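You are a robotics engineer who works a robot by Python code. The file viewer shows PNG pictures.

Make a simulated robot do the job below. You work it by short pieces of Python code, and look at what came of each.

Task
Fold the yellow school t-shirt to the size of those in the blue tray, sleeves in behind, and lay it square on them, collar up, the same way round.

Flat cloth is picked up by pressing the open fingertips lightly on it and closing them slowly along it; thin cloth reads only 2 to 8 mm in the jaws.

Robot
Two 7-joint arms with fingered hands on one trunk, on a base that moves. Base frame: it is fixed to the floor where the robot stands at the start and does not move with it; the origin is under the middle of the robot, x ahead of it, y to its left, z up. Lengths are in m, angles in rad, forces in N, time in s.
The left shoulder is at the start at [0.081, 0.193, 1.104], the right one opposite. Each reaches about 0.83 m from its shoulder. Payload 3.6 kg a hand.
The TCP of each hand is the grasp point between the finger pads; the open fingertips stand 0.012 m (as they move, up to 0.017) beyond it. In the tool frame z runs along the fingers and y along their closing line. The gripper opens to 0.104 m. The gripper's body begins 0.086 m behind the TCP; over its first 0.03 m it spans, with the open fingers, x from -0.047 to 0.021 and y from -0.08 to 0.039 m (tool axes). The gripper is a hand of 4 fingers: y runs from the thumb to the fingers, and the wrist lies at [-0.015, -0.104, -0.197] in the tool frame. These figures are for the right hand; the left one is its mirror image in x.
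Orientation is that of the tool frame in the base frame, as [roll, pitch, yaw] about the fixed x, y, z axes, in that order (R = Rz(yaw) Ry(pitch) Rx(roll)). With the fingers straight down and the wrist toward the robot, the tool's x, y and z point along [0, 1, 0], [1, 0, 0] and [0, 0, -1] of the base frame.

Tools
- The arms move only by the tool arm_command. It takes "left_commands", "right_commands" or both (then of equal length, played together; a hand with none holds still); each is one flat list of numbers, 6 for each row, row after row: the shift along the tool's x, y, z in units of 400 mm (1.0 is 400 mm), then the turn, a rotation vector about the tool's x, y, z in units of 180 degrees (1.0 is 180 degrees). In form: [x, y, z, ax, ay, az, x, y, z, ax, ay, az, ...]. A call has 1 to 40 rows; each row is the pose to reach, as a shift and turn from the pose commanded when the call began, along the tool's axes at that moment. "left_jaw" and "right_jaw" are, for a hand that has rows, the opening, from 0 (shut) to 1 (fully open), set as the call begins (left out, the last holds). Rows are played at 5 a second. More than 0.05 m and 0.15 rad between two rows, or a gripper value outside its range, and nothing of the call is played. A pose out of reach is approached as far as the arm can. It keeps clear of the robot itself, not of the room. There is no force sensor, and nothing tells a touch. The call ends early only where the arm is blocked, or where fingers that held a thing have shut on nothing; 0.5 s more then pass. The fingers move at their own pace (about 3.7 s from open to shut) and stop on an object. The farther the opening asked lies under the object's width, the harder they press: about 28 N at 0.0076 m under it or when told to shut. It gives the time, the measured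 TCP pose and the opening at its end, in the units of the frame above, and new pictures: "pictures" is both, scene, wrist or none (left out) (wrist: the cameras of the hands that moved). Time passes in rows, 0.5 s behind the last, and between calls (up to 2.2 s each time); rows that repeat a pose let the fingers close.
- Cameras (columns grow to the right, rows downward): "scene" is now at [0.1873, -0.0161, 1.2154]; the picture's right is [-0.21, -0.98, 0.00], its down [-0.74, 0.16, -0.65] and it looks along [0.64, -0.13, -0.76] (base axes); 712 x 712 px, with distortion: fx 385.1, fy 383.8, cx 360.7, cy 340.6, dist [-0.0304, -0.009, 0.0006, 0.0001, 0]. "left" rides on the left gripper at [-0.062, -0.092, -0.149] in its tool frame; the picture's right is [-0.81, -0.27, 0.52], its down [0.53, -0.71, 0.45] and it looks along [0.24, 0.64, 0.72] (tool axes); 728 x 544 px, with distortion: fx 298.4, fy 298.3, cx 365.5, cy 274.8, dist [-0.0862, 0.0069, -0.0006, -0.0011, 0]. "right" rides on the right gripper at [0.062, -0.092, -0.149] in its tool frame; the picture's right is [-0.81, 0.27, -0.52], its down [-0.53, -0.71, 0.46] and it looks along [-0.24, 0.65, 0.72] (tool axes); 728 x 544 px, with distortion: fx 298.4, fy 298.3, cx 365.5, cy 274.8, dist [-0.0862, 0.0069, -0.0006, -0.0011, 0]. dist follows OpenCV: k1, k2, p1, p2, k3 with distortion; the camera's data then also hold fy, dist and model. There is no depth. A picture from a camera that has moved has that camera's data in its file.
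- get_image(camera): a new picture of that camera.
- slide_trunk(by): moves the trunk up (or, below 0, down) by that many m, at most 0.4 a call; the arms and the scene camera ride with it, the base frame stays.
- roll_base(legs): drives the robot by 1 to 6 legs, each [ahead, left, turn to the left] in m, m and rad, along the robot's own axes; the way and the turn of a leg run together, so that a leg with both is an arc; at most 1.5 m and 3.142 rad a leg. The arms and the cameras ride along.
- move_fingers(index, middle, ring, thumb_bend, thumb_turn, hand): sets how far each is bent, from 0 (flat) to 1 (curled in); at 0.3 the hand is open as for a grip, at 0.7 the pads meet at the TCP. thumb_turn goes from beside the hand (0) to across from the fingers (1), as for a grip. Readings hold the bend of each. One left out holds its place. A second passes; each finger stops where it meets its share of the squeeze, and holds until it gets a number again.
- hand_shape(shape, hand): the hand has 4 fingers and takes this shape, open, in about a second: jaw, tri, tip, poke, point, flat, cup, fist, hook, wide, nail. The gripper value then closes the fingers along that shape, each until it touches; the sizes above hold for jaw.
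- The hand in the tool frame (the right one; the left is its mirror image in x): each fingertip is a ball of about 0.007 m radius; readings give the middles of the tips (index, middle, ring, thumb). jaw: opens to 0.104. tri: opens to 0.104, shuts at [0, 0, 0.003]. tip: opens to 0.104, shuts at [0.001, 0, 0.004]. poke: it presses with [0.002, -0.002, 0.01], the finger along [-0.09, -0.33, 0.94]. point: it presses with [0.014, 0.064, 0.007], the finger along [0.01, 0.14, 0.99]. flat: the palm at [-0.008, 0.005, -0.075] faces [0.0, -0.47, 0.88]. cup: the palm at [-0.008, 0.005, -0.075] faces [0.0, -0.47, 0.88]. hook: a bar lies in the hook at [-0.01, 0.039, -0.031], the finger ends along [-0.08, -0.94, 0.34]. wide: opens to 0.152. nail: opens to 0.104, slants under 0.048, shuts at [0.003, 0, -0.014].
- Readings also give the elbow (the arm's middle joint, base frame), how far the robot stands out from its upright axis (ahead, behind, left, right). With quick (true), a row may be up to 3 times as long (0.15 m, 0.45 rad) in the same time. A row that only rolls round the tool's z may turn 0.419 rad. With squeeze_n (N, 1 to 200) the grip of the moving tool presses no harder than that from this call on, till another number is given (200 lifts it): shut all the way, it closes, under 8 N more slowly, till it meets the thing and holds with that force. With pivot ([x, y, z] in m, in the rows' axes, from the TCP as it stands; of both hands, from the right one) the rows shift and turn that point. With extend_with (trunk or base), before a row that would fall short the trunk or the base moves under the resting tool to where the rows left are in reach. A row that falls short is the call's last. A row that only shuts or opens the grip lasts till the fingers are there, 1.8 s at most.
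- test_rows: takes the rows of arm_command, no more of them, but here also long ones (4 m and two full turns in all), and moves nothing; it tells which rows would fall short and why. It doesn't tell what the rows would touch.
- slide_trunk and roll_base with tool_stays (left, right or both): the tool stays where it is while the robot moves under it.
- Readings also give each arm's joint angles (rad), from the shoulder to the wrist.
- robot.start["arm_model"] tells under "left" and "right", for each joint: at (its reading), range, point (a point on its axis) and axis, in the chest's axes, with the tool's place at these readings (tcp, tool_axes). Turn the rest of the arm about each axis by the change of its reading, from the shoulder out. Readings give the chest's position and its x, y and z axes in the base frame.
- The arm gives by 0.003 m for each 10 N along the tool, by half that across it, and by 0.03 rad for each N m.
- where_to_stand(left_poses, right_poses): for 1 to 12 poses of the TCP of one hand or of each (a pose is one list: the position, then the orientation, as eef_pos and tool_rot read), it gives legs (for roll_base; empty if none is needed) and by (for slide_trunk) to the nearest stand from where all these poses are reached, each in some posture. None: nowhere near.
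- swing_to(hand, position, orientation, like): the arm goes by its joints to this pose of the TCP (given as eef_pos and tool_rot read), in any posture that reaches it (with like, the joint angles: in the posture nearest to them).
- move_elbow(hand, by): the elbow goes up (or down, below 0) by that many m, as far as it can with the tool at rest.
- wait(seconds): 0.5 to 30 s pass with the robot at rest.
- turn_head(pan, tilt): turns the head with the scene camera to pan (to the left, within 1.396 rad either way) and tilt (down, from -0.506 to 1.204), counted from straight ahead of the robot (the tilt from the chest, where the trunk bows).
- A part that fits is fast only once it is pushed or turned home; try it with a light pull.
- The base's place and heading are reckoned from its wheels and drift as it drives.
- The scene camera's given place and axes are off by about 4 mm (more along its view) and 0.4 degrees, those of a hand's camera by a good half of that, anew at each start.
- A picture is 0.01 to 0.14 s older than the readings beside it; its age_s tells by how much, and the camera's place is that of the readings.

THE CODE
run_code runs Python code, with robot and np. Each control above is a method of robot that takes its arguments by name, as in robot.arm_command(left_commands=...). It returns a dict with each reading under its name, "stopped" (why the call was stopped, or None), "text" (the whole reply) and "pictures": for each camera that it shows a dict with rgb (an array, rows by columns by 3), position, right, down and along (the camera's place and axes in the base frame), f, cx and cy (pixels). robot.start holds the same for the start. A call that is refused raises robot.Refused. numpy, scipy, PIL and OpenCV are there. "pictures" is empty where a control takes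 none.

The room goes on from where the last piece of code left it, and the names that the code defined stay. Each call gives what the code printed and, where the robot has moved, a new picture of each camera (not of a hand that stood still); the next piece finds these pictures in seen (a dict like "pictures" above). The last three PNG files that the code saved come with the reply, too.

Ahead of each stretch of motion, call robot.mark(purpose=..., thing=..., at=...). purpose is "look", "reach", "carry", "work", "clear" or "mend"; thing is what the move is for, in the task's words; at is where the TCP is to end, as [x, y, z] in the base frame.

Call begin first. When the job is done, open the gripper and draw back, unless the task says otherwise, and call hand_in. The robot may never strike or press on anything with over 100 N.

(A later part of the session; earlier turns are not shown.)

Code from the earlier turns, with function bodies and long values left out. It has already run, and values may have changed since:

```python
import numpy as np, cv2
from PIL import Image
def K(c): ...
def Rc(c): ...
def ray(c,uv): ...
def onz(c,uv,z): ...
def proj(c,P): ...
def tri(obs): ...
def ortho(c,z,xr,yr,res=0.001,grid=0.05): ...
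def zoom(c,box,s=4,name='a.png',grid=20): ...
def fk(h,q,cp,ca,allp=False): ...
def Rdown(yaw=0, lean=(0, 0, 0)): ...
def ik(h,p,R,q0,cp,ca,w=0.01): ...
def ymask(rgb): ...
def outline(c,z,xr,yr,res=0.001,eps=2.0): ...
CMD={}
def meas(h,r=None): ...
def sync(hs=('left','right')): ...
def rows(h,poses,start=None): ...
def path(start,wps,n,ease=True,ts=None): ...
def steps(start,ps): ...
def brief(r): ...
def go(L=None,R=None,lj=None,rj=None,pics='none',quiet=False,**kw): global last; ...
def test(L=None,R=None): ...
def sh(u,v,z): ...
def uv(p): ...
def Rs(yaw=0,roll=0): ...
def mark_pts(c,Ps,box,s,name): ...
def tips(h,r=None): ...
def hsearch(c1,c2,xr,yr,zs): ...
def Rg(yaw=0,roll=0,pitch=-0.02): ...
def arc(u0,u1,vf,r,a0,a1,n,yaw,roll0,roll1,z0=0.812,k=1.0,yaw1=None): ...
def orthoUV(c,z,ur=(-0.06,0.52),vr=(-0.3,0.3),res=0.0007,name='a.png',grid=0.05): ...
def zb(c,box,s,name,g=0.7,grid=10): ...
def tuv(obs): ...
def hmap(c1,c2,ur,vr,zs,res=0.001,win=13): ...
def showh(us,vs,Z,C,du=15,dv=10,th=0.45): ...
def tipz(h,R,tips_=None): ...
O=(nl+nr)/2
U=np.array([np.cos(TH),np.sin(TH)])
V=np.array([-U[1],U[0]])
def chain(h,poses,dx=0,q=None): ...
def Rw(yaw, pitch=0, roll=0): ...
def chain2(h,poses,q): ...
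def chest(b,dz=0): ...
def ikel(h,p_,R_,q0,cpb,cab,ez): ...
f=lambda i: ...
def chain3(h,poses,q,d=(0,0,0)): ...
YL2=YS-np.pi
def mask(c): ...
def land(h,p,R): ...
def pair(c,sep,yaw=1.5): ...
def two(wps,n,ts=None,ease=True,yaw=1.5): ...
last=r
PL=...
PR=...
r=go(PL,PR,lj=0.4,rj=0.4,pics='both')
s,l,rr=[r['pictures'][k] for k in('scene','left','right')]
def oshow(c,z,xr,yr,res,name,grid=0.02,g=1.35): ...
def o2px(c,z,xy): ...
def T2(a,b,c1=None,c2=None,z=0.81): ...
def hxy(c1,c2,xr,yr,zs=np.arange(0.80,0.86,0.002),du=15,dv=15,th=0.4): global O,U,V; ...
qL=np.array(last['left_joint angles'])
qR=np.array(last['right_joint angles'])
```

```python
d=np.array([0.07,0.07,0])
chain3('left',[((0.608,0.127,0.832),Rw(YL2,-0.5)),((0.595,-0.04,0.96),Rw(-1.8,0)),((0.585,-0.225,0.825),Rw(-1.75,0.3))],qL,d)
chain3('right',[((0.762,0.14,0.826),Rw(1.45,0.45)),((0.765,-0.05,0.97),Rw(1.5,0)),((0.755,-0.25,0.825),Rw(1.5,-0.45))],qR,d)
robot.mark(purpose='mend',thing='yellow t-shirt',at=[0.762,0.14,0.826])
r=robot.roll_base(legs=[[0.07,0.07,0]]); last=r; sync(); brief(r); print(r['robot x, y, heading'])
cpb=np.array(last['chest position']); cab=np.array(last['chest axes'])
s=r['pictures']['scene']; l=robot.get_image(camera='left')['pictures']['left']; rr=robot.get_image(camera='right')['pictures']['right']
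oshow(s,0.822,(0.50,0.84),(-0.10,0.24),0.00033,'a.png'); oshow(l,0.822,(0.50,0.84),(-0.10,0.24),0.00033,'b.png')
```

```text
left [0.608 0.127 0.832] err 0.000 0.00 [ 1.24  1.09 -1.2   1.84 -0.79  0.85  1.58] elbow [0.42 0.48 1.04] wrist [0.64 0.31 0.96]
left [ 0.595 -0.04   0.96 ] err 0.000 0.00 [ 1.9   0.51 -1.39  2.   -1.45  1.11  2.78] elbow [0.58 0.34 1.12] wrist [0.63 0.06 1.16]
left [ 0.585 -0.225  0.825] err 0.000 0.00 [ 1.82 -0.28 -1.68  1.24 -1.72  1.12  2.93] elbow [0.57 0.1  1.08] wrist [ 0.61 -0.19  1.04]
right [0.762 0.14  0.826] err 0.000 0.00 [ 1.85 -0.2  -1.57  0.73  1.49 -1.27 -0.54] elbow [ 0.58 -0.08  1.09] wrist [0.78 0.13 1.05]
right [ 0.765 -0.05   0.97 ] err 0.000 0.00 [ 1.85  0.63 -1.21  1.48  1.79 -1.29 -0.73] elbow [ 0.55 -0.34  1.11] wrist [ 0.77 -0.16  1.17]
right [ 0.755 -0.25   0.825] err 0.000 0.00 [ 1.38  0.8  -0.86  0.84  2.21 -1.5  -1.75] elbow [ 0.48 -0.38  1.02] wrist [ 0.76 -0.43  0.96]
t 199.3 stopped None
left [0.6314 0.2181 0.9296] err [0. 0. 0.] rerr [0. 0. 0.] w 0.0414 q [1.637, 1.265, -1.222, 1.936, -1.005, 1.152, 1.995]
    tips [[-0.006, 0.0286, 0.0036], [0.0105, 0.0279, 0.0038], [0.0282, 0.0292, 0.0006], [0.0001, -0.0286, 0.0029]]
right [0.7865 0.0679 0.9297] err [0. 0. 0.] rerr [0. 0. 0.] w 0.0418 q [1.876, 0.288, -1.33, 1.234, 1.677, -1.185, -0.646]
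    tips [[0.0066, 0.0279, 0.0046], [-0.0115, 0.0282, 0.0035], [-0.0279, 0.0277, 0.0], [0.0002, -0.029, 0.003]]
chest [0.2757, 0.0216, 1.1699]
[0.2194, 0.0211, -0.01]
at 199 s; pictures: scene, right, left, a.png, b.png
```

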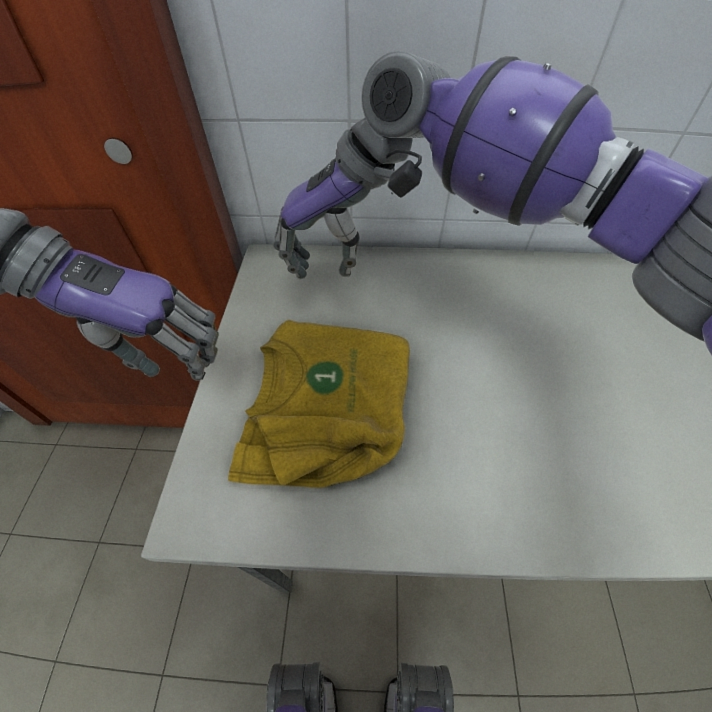

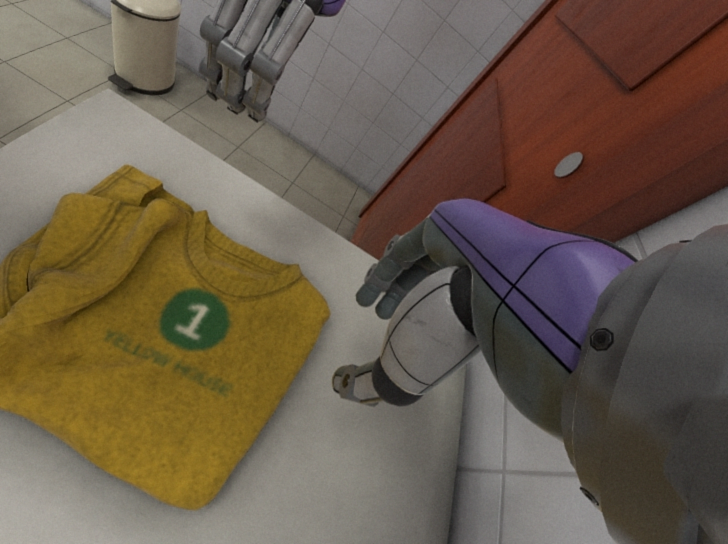

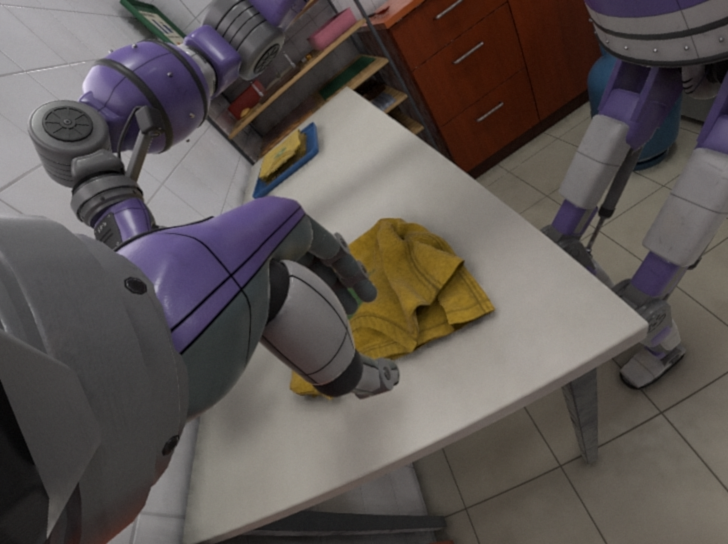

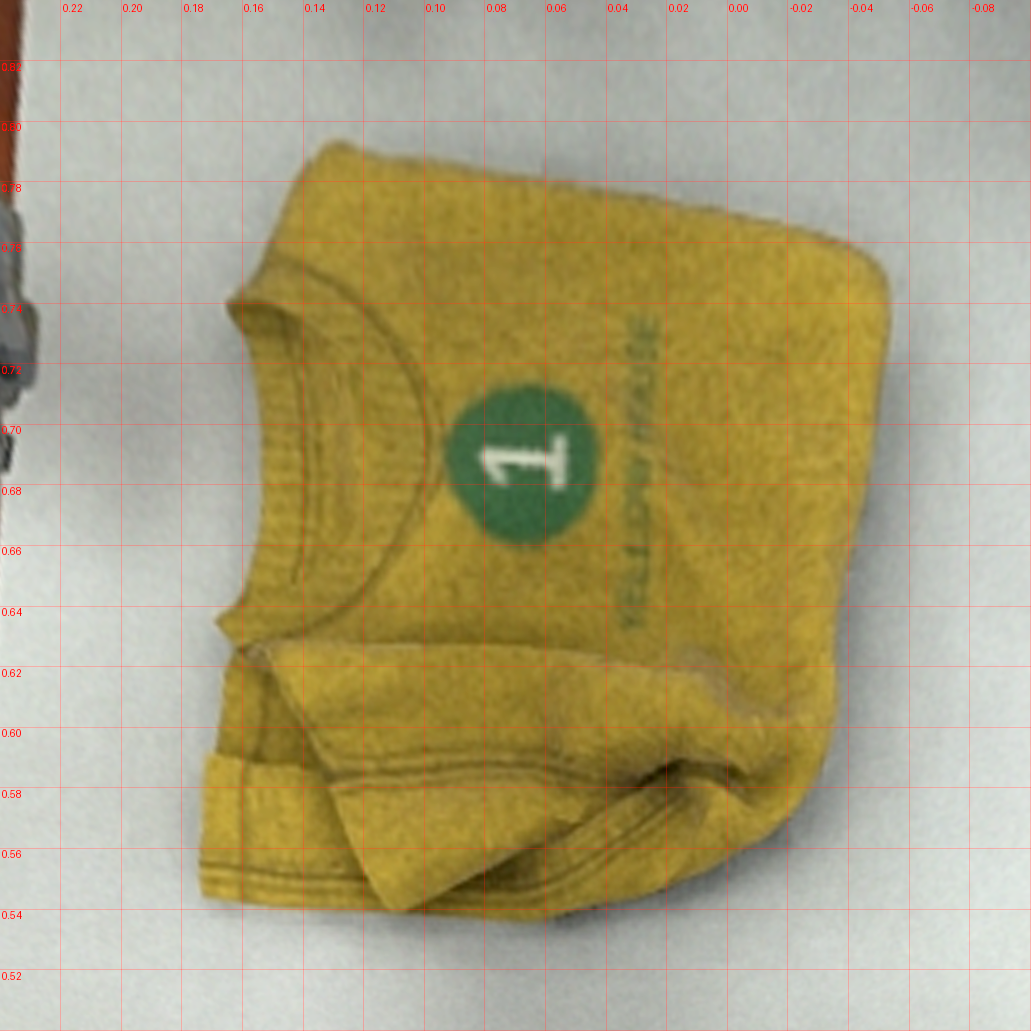

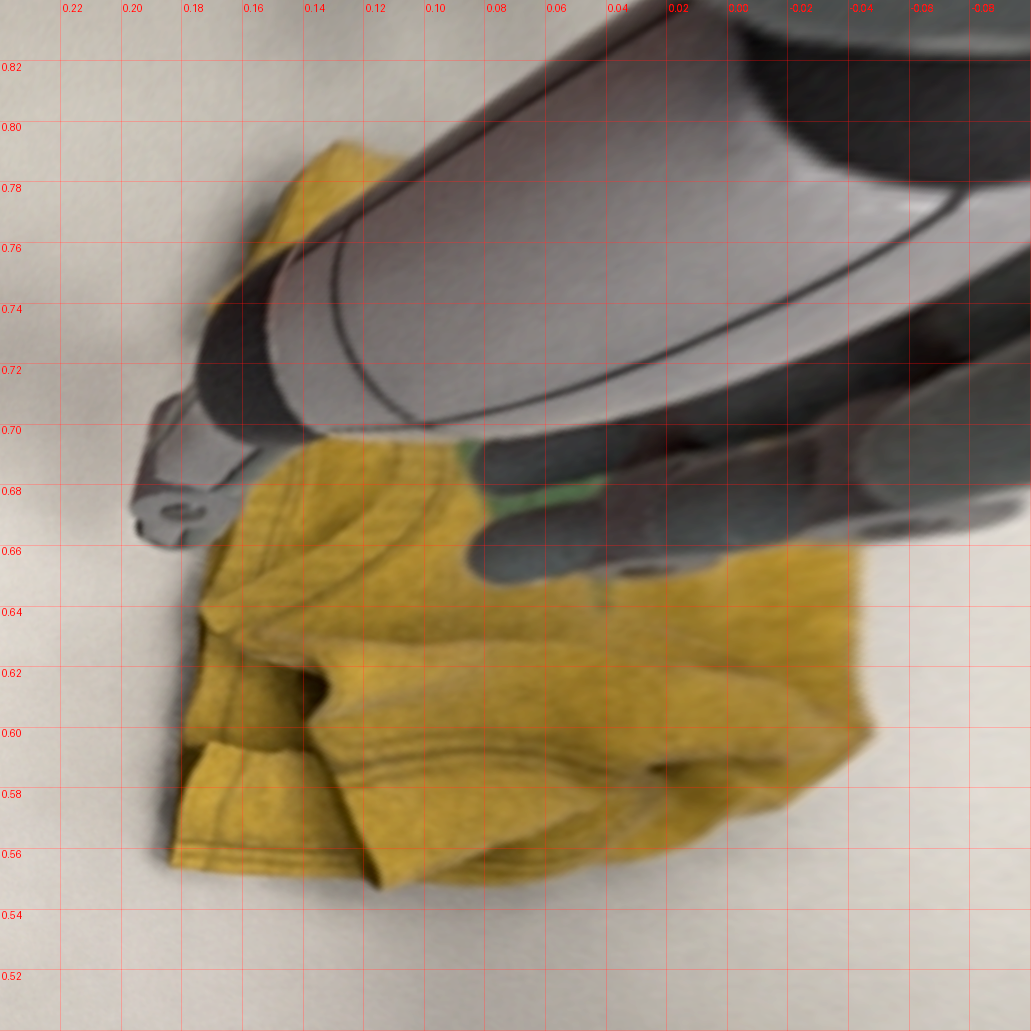

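```python
gl=(np.array((0.610,0.128,0.833)),Rw(YL2,-0.5)); gr=(np.array((0.760,0.144,0.8285)),Rw(1.42,0.45))
n=11
PL=path(CMD['left'],[(gl[0]+[0,0.018,0.03],Rw(YL2,-0.45)),gl],n); PR=path(CMD['right'],[(gr[0]+[0,-0.002,0.035],Rw(1.43,0.38)),gr],n)
print(steps(CMD['left'],PL),steps(CMD['right'],PR)); test(PL,PR)
```

```text
(np.float64(0.016), 0.048) (np.float64(0.017), 0.054)
every row is in reach
left fingertips at the last pose, as now bent (base frame): [[0.601, 0.102, 0.843], [0.618, 0.1, 0.843], [0.635, 0.1, 0.847], [0.611, 0.152, 0.817]]
right fingertips at the last pose, as now bent (base frame): [[0.757, 0.168, 0.813], [0.774, 0.165, 0.813], [0.791, 0.164, 0.817], [0.756, 0.117, 0.839]]
at 199 s; pictures: scene
```

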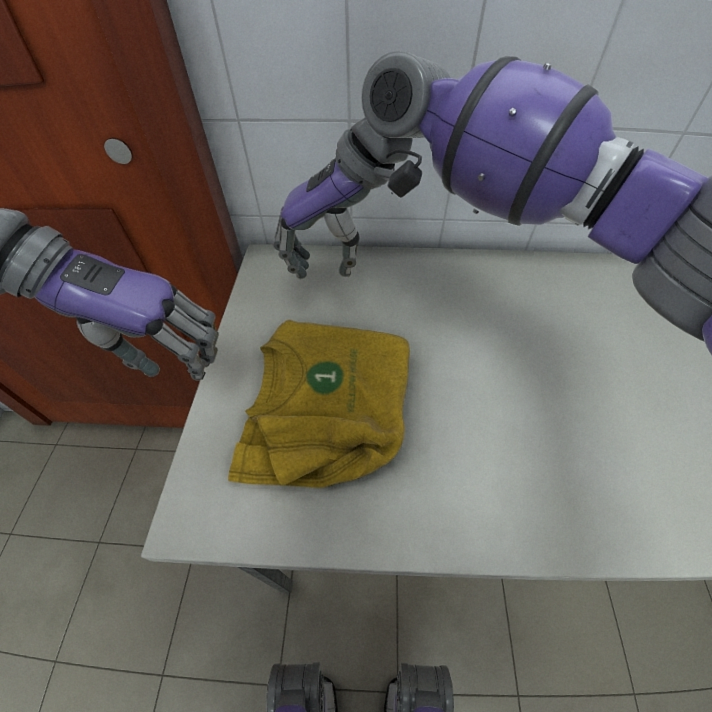

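```python
r=go(PL,PR,pics='both')
s,l,rr=[r['pictures'][k] for k in('scene','left','right')]
zb(l,(250,220,560,470),3,'a.png'); zb(rr,(230,210,450,430),4,'b.png')
```

```text
t 202.0 stopped None
left [0.6098 0.1281 0.8332] err [-0.0002  0.0001  0.0002] rerr [ 0.004 -0.    -0.001] w 0.0414 q [1.276, 1.103, -1.239, 1.838, -0.77, 0.848, 1.567]
    tips [[-0.006, 0.0286, 0.0036], [0.0105, 0.0279, 0.0038], [0.0282, 0.0292, 0.0006], [0.0001, -0.0286, 0.0029]]
right [0.7598 0.1441 0.829 ] err [-0.0002  0.0001  0.0005] rerr [-0.001 -0.003  0.   ] w 0.0418 q [1.841, -0.206, -1.55, 0.745, 1.456, -1.276, -0.489]
    tips [[0.0066, 0.0279, 0.0046], [-0.0115, 0.0282, 0.0035], [-0.0279, 0.0277, 0.0], [0.0002, -0.029, 0.003]]
chest [0.2754, 0.0215, 1.1699]
at 202 s; pictures: scene, right, left, a.png, b.png
```

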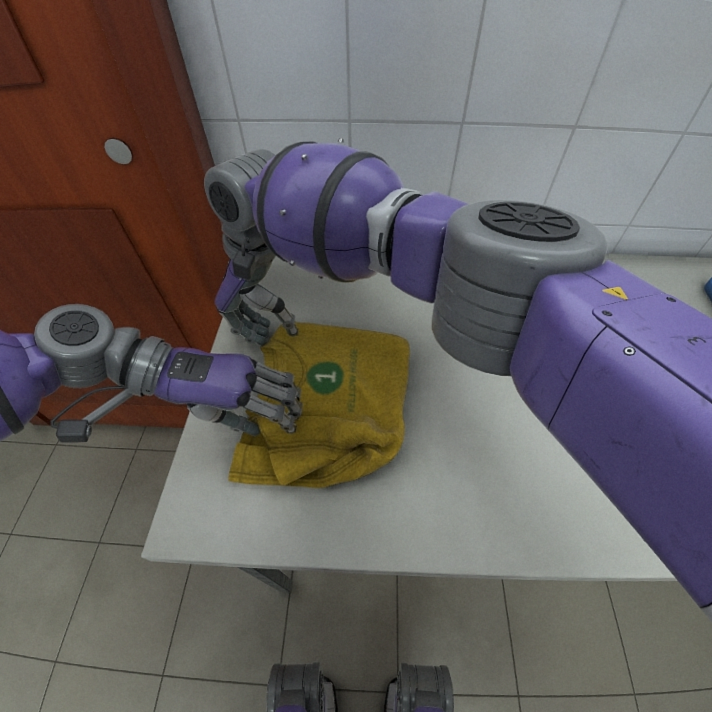

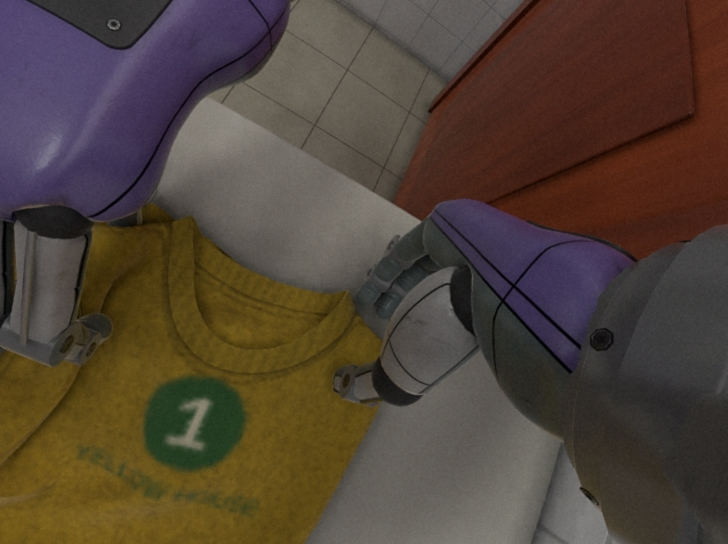

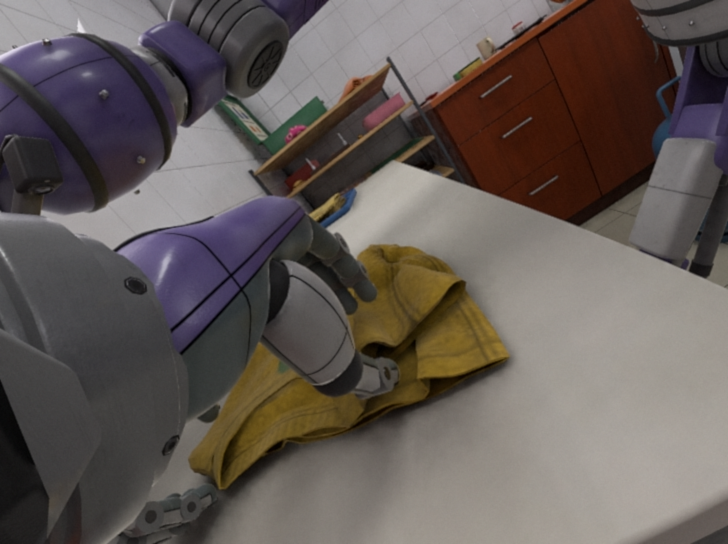

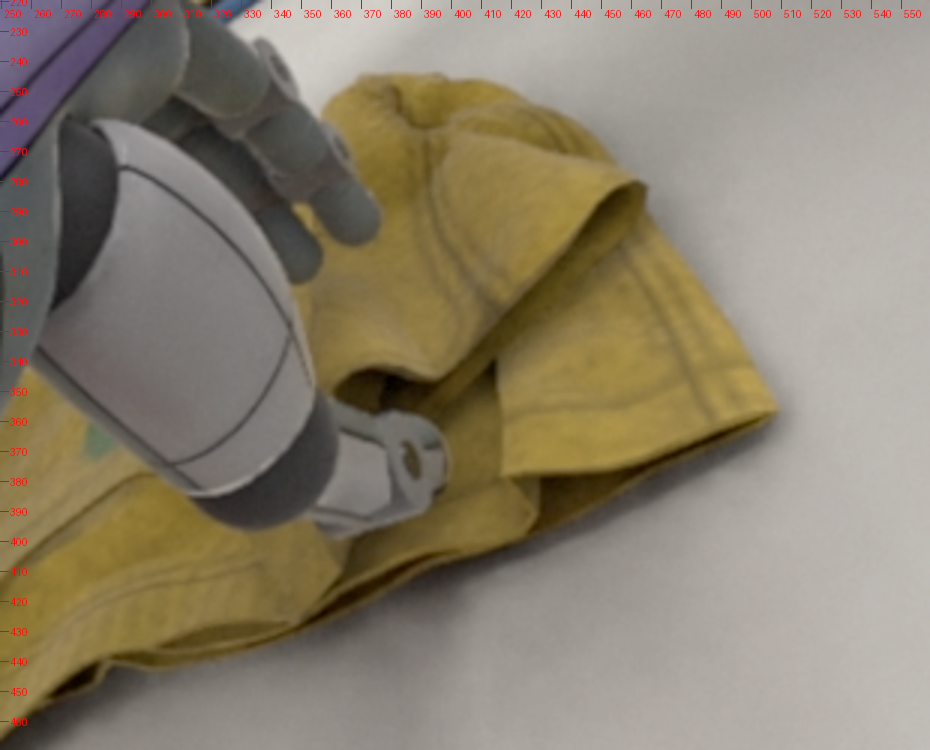

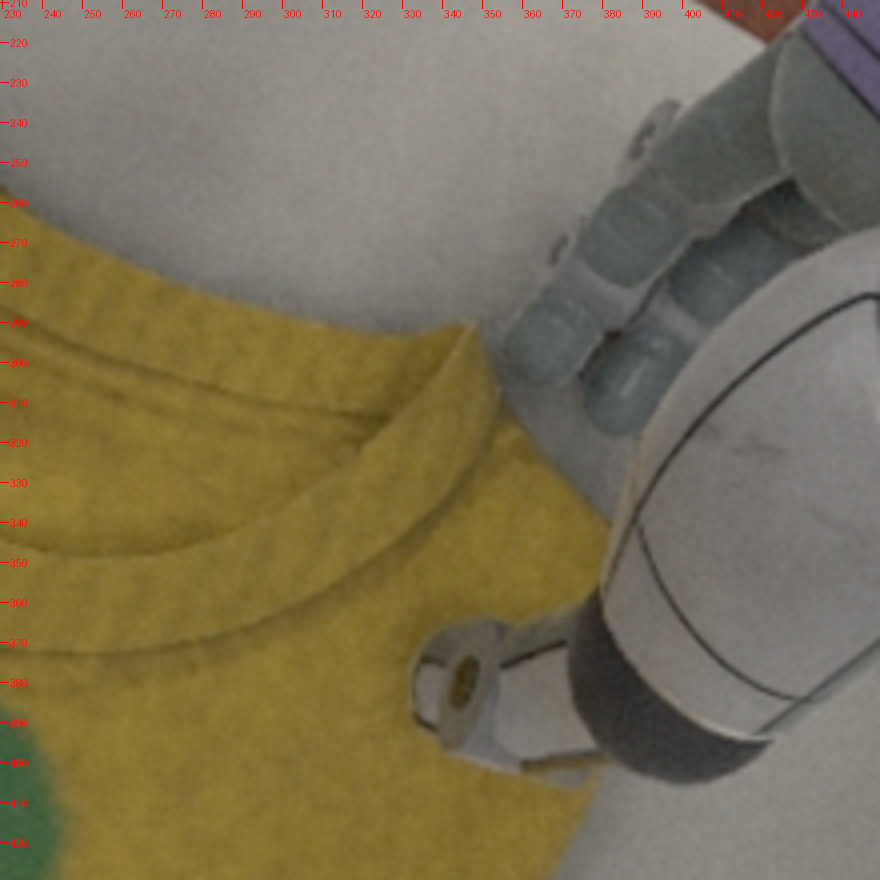

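```python
n=8
PL=path(CMD['left'],[(np.array((0.610,0.116,0.8255)),gl[1])],n,ease=False); PR=path(CMD['right'],[(np.array((0.760,0.130,0.8195)),gr[1])],n,ease=False)
PL+=[PL[-1]]*2; PR+=[PR[-1]]*2
r=go(PL,PR,lj=0,rj=0,pics='both',squeeze_n=11)
s,l,rr=[r['pictures'][k] for k in('scene','left','right')]
zb(l,(150,220,540,520),3,'a.png'); zb(rr,(230,210,450,430),4,'b.png')
```

```text
t 204.4 stopped None
left [0.61   0.116  0.8259] err [0.     0.     0.0004] rerr [ 0.004 -0.    -0.002] w 0.0 q [1.272, 1.07, -1.253, 1.831, -0.792, 0.822, 1.58]
    tips [[-0.0064, 0.0027, 0.0035], [0.0109, 0.0012, 0.0042], [0.0279, -0.0001, -0.0001], [-0.0001, -0.01, 0.0032]]
right [0.7603 0.1301 0.8201] err [0.0003 0.0001 0.0006] rerr [ 0.001 -0.003  0.   ] w 0.0 q [1.838, -0.155, -1.588, 0.803, 1.478, -1.248, -0.48]
    tips [[0.0062, 0.0026, 0.0044], [-0.0111, 0.0026, 0.0046], [-0.0284, 0.0001, -0.0001], [0.0009, -0.0106, 0.0057]]
chest [0.2753, 0.0214, 1.1706]
at 204 s; pictures: scene, right, left, a.png, b.png
```

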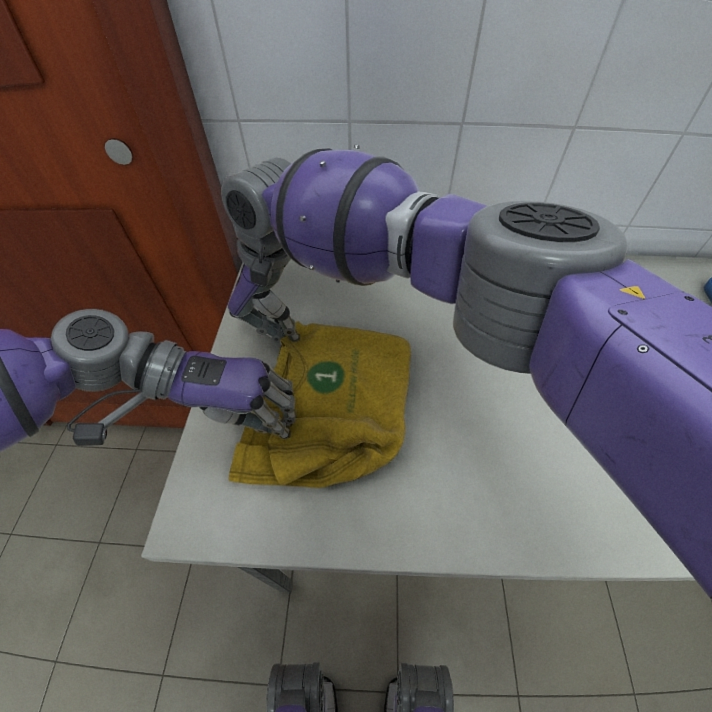

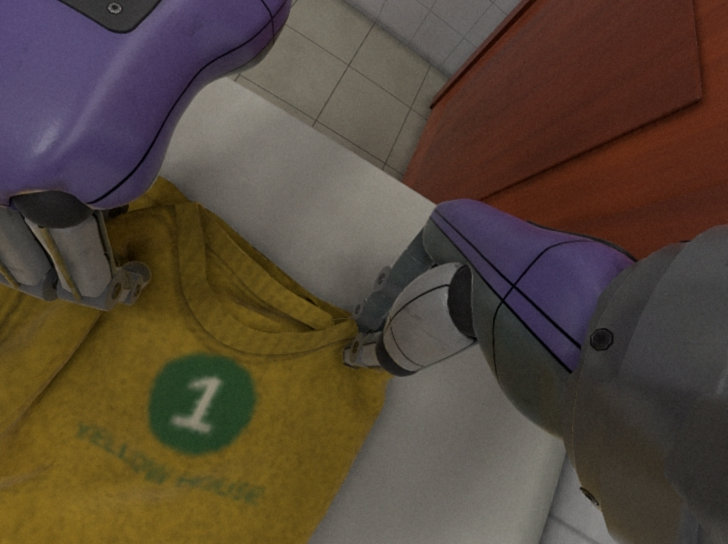

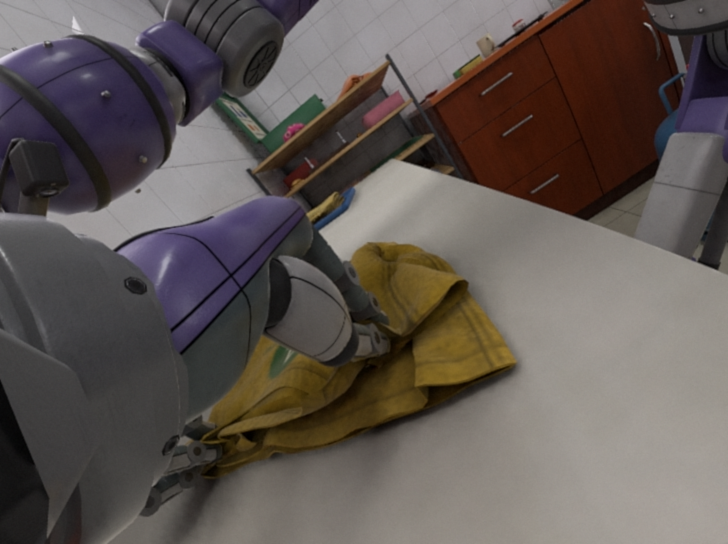

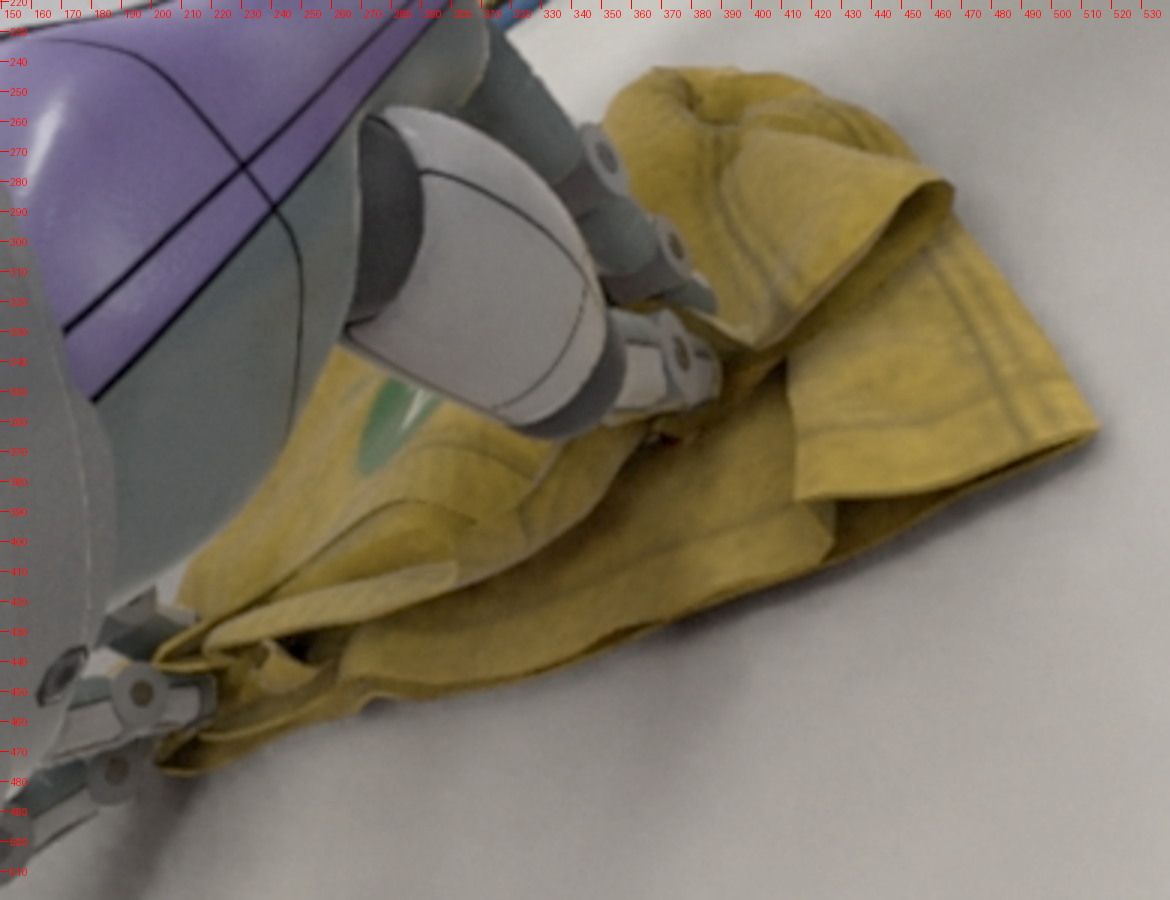

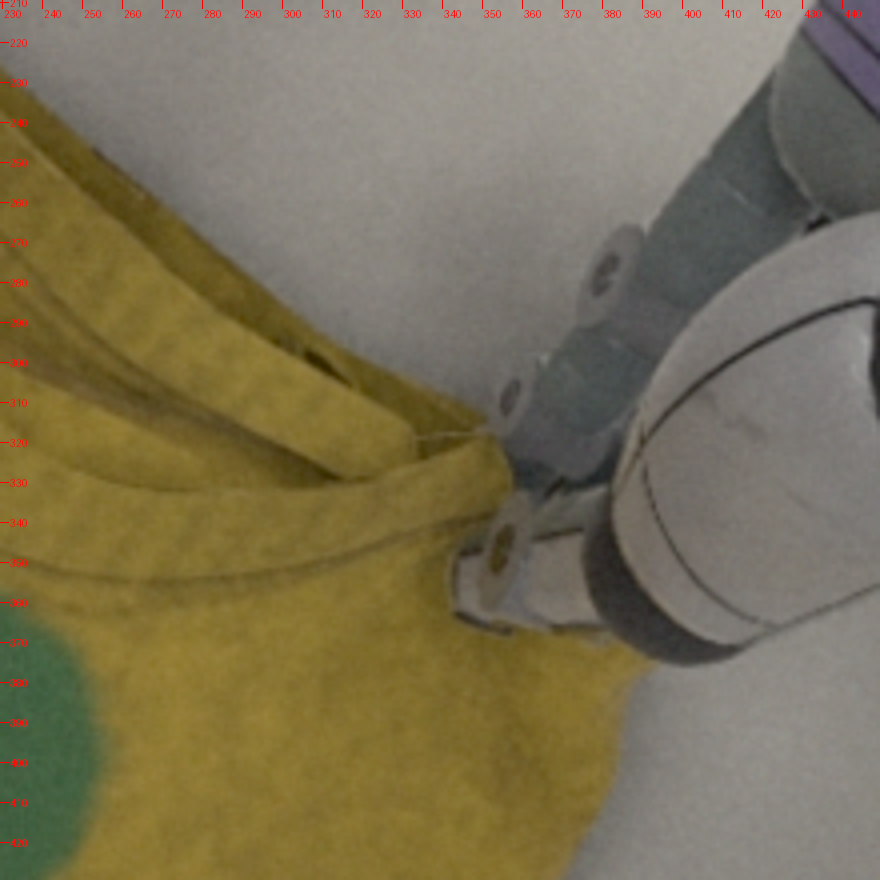

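```python
n=8
PL=path(CMD['left'],[((0.603,0.105,0.865),Rw(-1.68,-0.42)),((0.595,0.075,0.912),Rw(-1.72,-0.3))],n)
PR=path(CMD['right'],[((0.761,0.115,0.862),Rw(1.46,0.38)),((0.762,0.078,0.915),Rw(1.5,0.28))],n)
print(steps(CMD['left'],PL),steps(CMD['right'],PR)); test(PL,PR)
robot.mark(purpose='mend',thing='yellow t-shirt',at=[0.67,-0.24,0.825])
r=go(PL,PR,pics='both')
s,l,rr=[r['pictures'][k] for k in('scene','left','right')]
zb(l,(180,220,560,520),3,'a.png')
```

```text
(np.float64(0.016), 0.036) (np.float64(0.018), 0.03)
every row is in reach
left fingertips at the last pose, as now bent (base frame): [[0.589, 0.071, 0.909], [0.605, 0.071, 0.908], [0.622, 0.071, 0.912], [0.595, 0.083, 0.905]]
right fingertips at the last pose, as now bent (base frame): [[0.756, 0.08, 0.911], [0.773, 0.077, 0.91], [0.79, 0.076, 0.915], [0.761, 0.067, 0.913]]
t 206.6 stopped None
left [0.5944 0.0753 0.9125] err [-0.0006  0.0003  0.0005] rerr [-0.004  0.001 -0.001] w 0.0 q [1.613, 1.033, -1.335, 2.098, -1.124, 0.862, 2.185]
    tips [[-0.0048, 0.0021, 0.0036], [0.0109, 0.0012, 0.0042], [0.0279, -0.0001, -0.0001], [-0.0001, -0.01, 0.0032]]
right [0.7618 0.0779 0.9151] err [-0.0002 -0.0001  0.0001] rerr [ 0.    -0.     0.003] w 0.0 q [1.943, 0.178, -1.447, 1.23, 1.587, -1.297, -0.49]
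    tips [[0.0062, 0.0026, 0.0044], [-0.0128, 0.0008, 0.005], [-0.0284, 0.0001, -0.0001], [-0.0004, -0.0094, 0.0054]]
chest [0.2755, 0.0215, 1.1699]
at 207 s; pictures: scene, right, left, a.png
```

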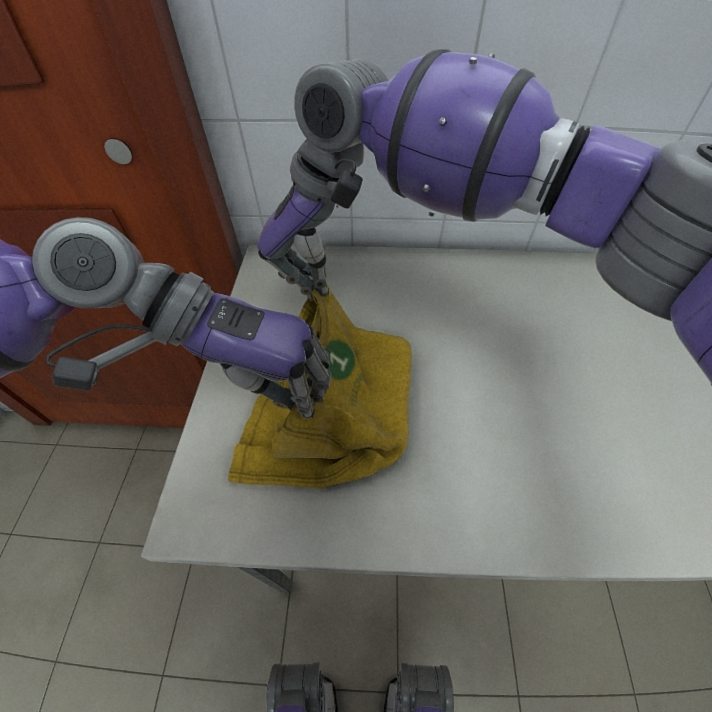

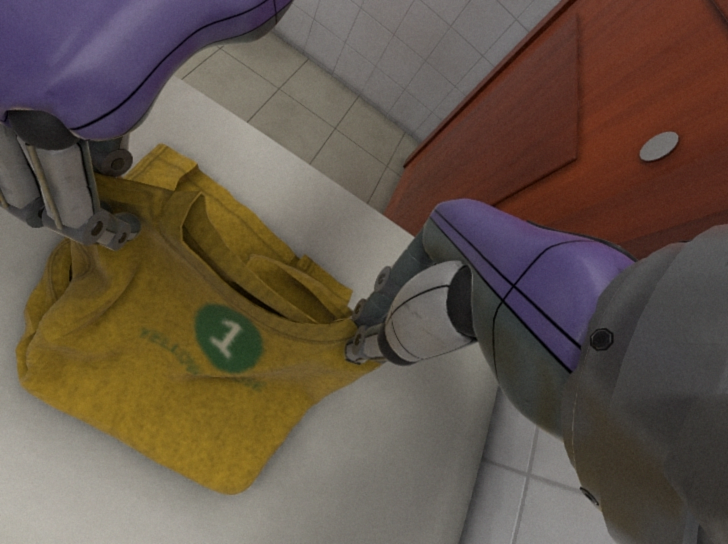

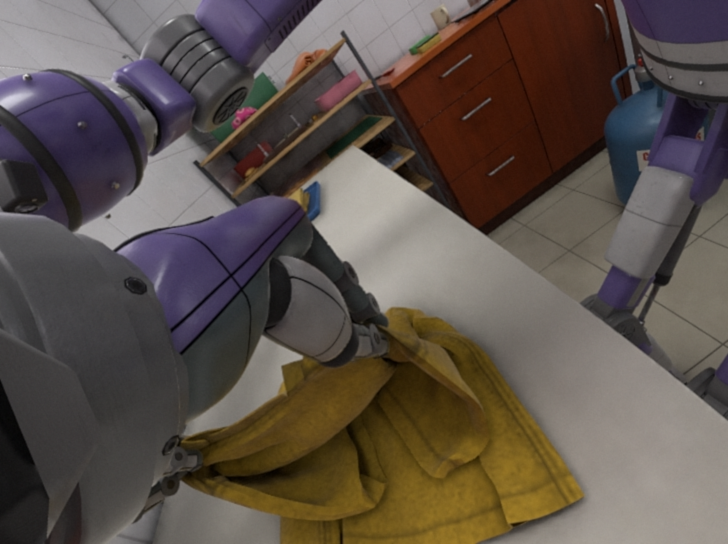

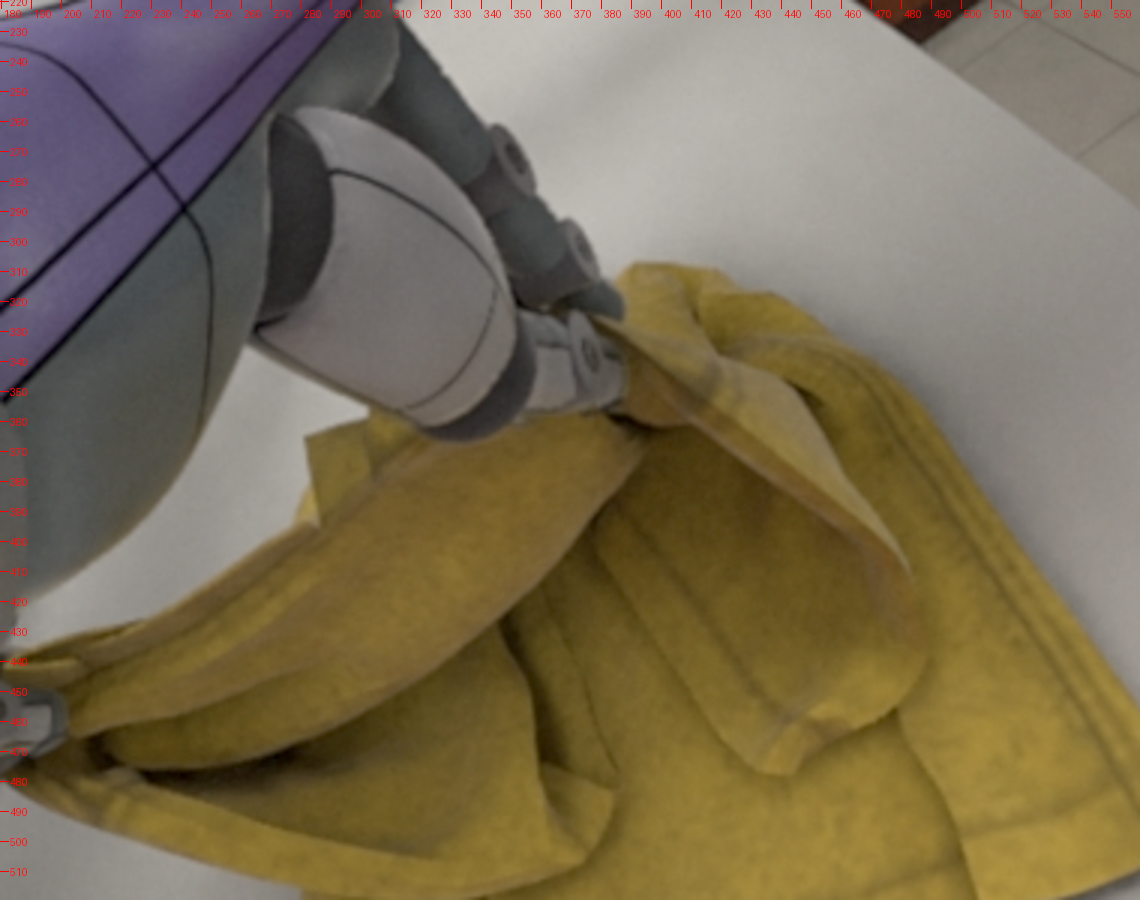

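```python
n=22; ts=[0,0.33,0.7,1]
PL=path(CMD['left'],[((0.583,-0.035,0.952),Rw(-1.8,0.0)),((0.57,-0.15,0.895),Rw(-1.82,0.22)),((0.563,-0.213,0.824),Rw(-1.78,0.32))],n,ts=ts)
PR=path(CMD['right'],[((0.752,-0.055,0.968),Rw(1.48,0)),((0.738,-0.185,0.905),Rw(1.46,-0.3)),((0.73,-0.255,0.824),Rw(1.45,-0.5))],n,ts=ts)
print(steps(CMD['left'],PL),steps(CMD['right'],PR)); test(PL,PR)
```

```text
(np.float64(0.022), 0.052) (np.float64(0.025), 0.048)
every row is in reach
left fingertips at the last pose, as now bent (base frame): [[0.557, -0.214, 0.82], [0.573, -0.215, 0.819], [0.59, -0.219, 0.824], [0.565, -0.203, 0.824]]
right fingertips at the last pose, as now bent (base frame): [[0.724, -0.251, 0.822], [0.742, -0.253, 0.82], [0.757, -0.259, 0.824], [0.73, -0.261, 0.815]]
at 207 s; pictures: scene
```

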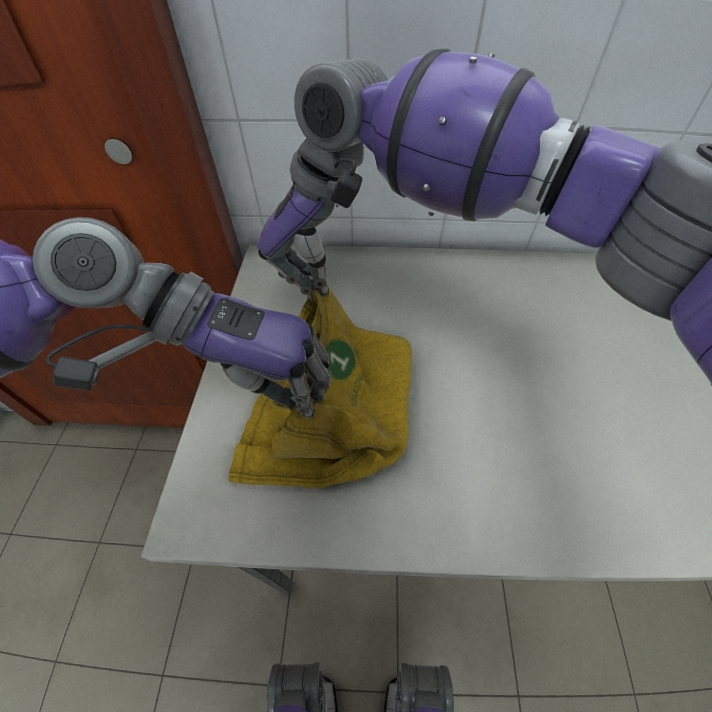

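```python
r=go(PL,PR,pics='both')
s,l,rr=[r['pictures'][k] for k in('scene','left','right')]
```

```text
t 211.7 stopped None
left [ 0.5628 -0.2132  0.8244] err [-0.0002 -0.0002  0.0004] rerr [-0.003 -0.001 -0.003] w 0.0 q [1.71, -0.237, -1.587, 1.367, -1.874, 1.243, 2.967]
    tips [[-0.0048, 0.0021, 0.0036], [0.0109, 0.0012, 0.0042], [0.0279, -0.0001, -0.0001], [0.0005, -0.009, 0.0031]]
right [ 0.73   -0.2552  0.8241] err [ 0.     -0.0002  0.0001] rerr [-0.    -0.006 -0.001] w 0.0 q [1.293, 0.937, -0.949, 1.028, 2.4, -1.368, -1.77]
    tips [[0.0062, 0.0026, 0.0044], [-0.0128, 0.0008, 0.005], [-0.0284, 0.0001, -0.0001], [-0.0004, -0.0094, 0.0054]]
chest [0.2754, 0.0214, 1.1703]
at 212 s; pictures: scene, right, left
```

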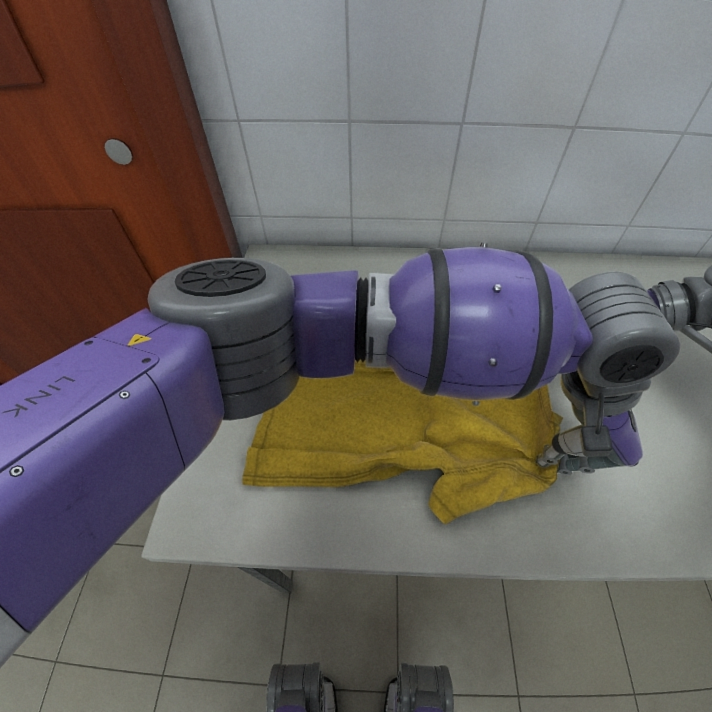

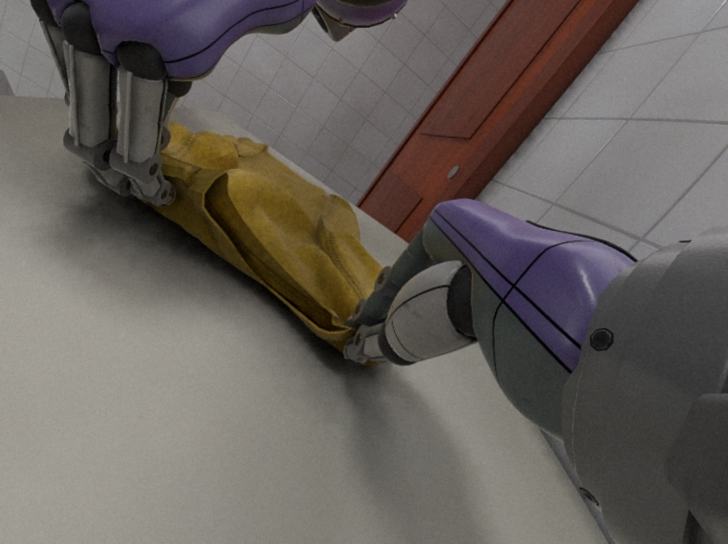

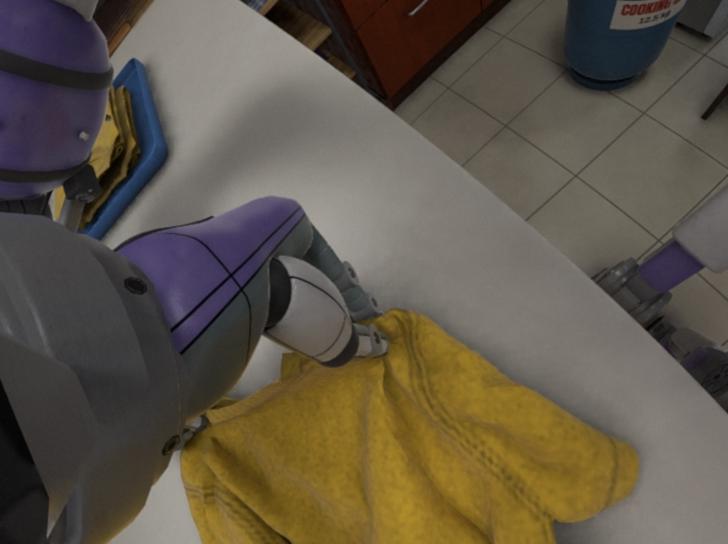

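```python
pl,Rl=CMD['left']; pr,Rr=CMD['right']
n=24; ts=[0,0.2,0.34,0.5,1]
PL=path(CMD['left'],[(pl+[0,-0.008,0.002],Rl),(pl+[0,-0.03,0.008],Rl),(pl+[0.01,-0.02,0.08],Rw(-1.78,0.15)),((0.66,0.19,0.96),Rw(-1.0,-0.1))],n,ts=ts,ease=False)
PR=path(CMD['right'],[(pr+[0,-0.008,0.003],Rr),(pr+[0,-0.03,0.008],Rr),(pr+[-0.005,-0.03,0.07],Rw(1.45,-0.3)),((0.67,-0.28,0.96),Rw(0.8,-0.1))],n,ts=ts,ease=False)
print(steps(CMD['left'],PL),steps(CMD['right'],PR)); test(PL,PR)
```

```text
(np.float64(0.059), 0.068) (np.float64(0.021), 0.057)
every row is in reach
left fingertips at the last pose, as now bent (base frame): [[0.657, 0.184, 0.957], [0.669, 0.194, 0.955], [0.683, 0.205, 0.96], [0.654, 0.197, 0.955]]
right fingertips at the last pose, as now bent (base frame): [[0.667, -0.274, 0.956], [0.679, -0.288, 0.955], [0.689, -0.3, 0.96], [0.664, -0.287, 0.954]]
at 212 s; pictures: scene
```

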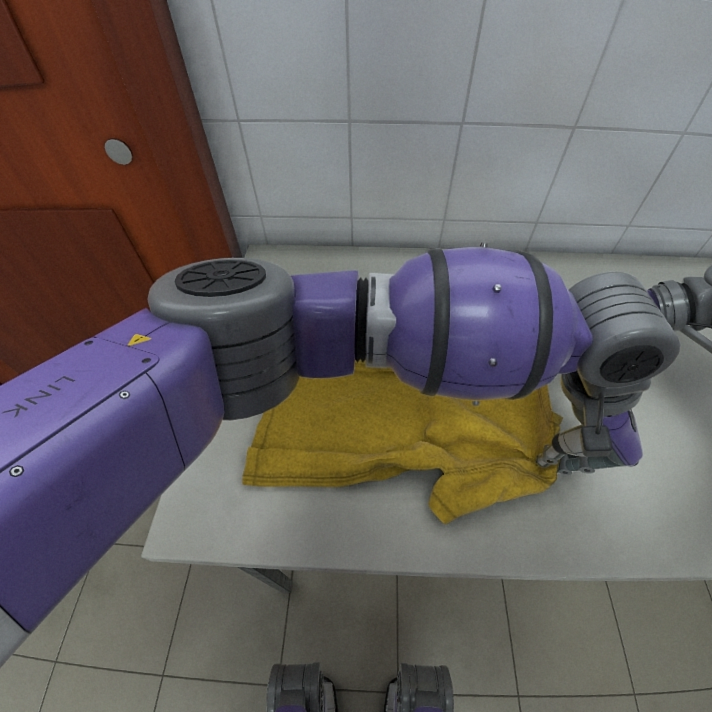

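```python
n=26; ts=[0,0.17,0.28,0.42,1]
PL=path(CMD['left'],[(pl+[0,-0.008,0.002],Rl),(pl+[0,-0.03,0.008],Rl),(pl+[0.01,-0.02,0.08],Rw(-1.78,0.15)),((0.66,0.19,0.96),Rw(-1.0,-0.1))],n,ts=ts,ease=False)
PR=path(CMD['right'],[(pr+[0,-0.008,0.003],Rr),(pr+[0,-0.03,0.008],Rr),(pr+[-0.005,-0.03,0.07],Rw(1.45,-0.3)),((0.67,-0.28,0.96),Rw(0.8,-0.1))],n,ts=ts,ease=False)
print(steps(CMD['left'],PL),steps(CMD['right'],PR))
robot.mark(purpose='clear',thing='yellow t-shirt',at=[0.66,0.19,0.96])
r=go(PL,PR,lj=0.36,rj=0.36,pics='both')
s,l,rr=[r['pictures'][k] for k in('scene','left','right')]
oshow(s,0.808,(0.45,0.85),(-0.32,0.22),0.00045,'a.png')
```

```text
(np.float64(0.048), 0.054) (np.float64(0.022), 0.055)
t 218.3 stopped None
left [0.6597 0.1897 0.9608] err [-0.0003 -0.0003  0.0008] rerr [-0.004  0.003 -0.001] w 0.037 q [0.916, 0.55, 0.023, 2.204, -1.923, 1.792, 2.85]
    tips [[-0.0066, 0.0253, 0.004], [0.0116, 0.0262, 0.0041], [0.0272, 0.0262, 0.0], [0.0007, -0.027, 0.0025]]
right [ 0.6696 -0.28    0.9608] err [-0.0004  0.      0.0008] rerr [ 0.002 -0.005  0.001] w 0.0377 q [1.51, 1.548, -1.045, 2.03, 1.843, -0.843, -0.452]
    tips [[0.006, 0.0256, 0.0036], [-0.0107, 0.0256, 0.0045], [-0.0267, 0.0258, -0.0008], [-0.0006, -0.0275, 0.0035]]
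chest [0.2756, 0.0211, 1.1696]
at 218 s; pictures: scene, right, left, a.png
```

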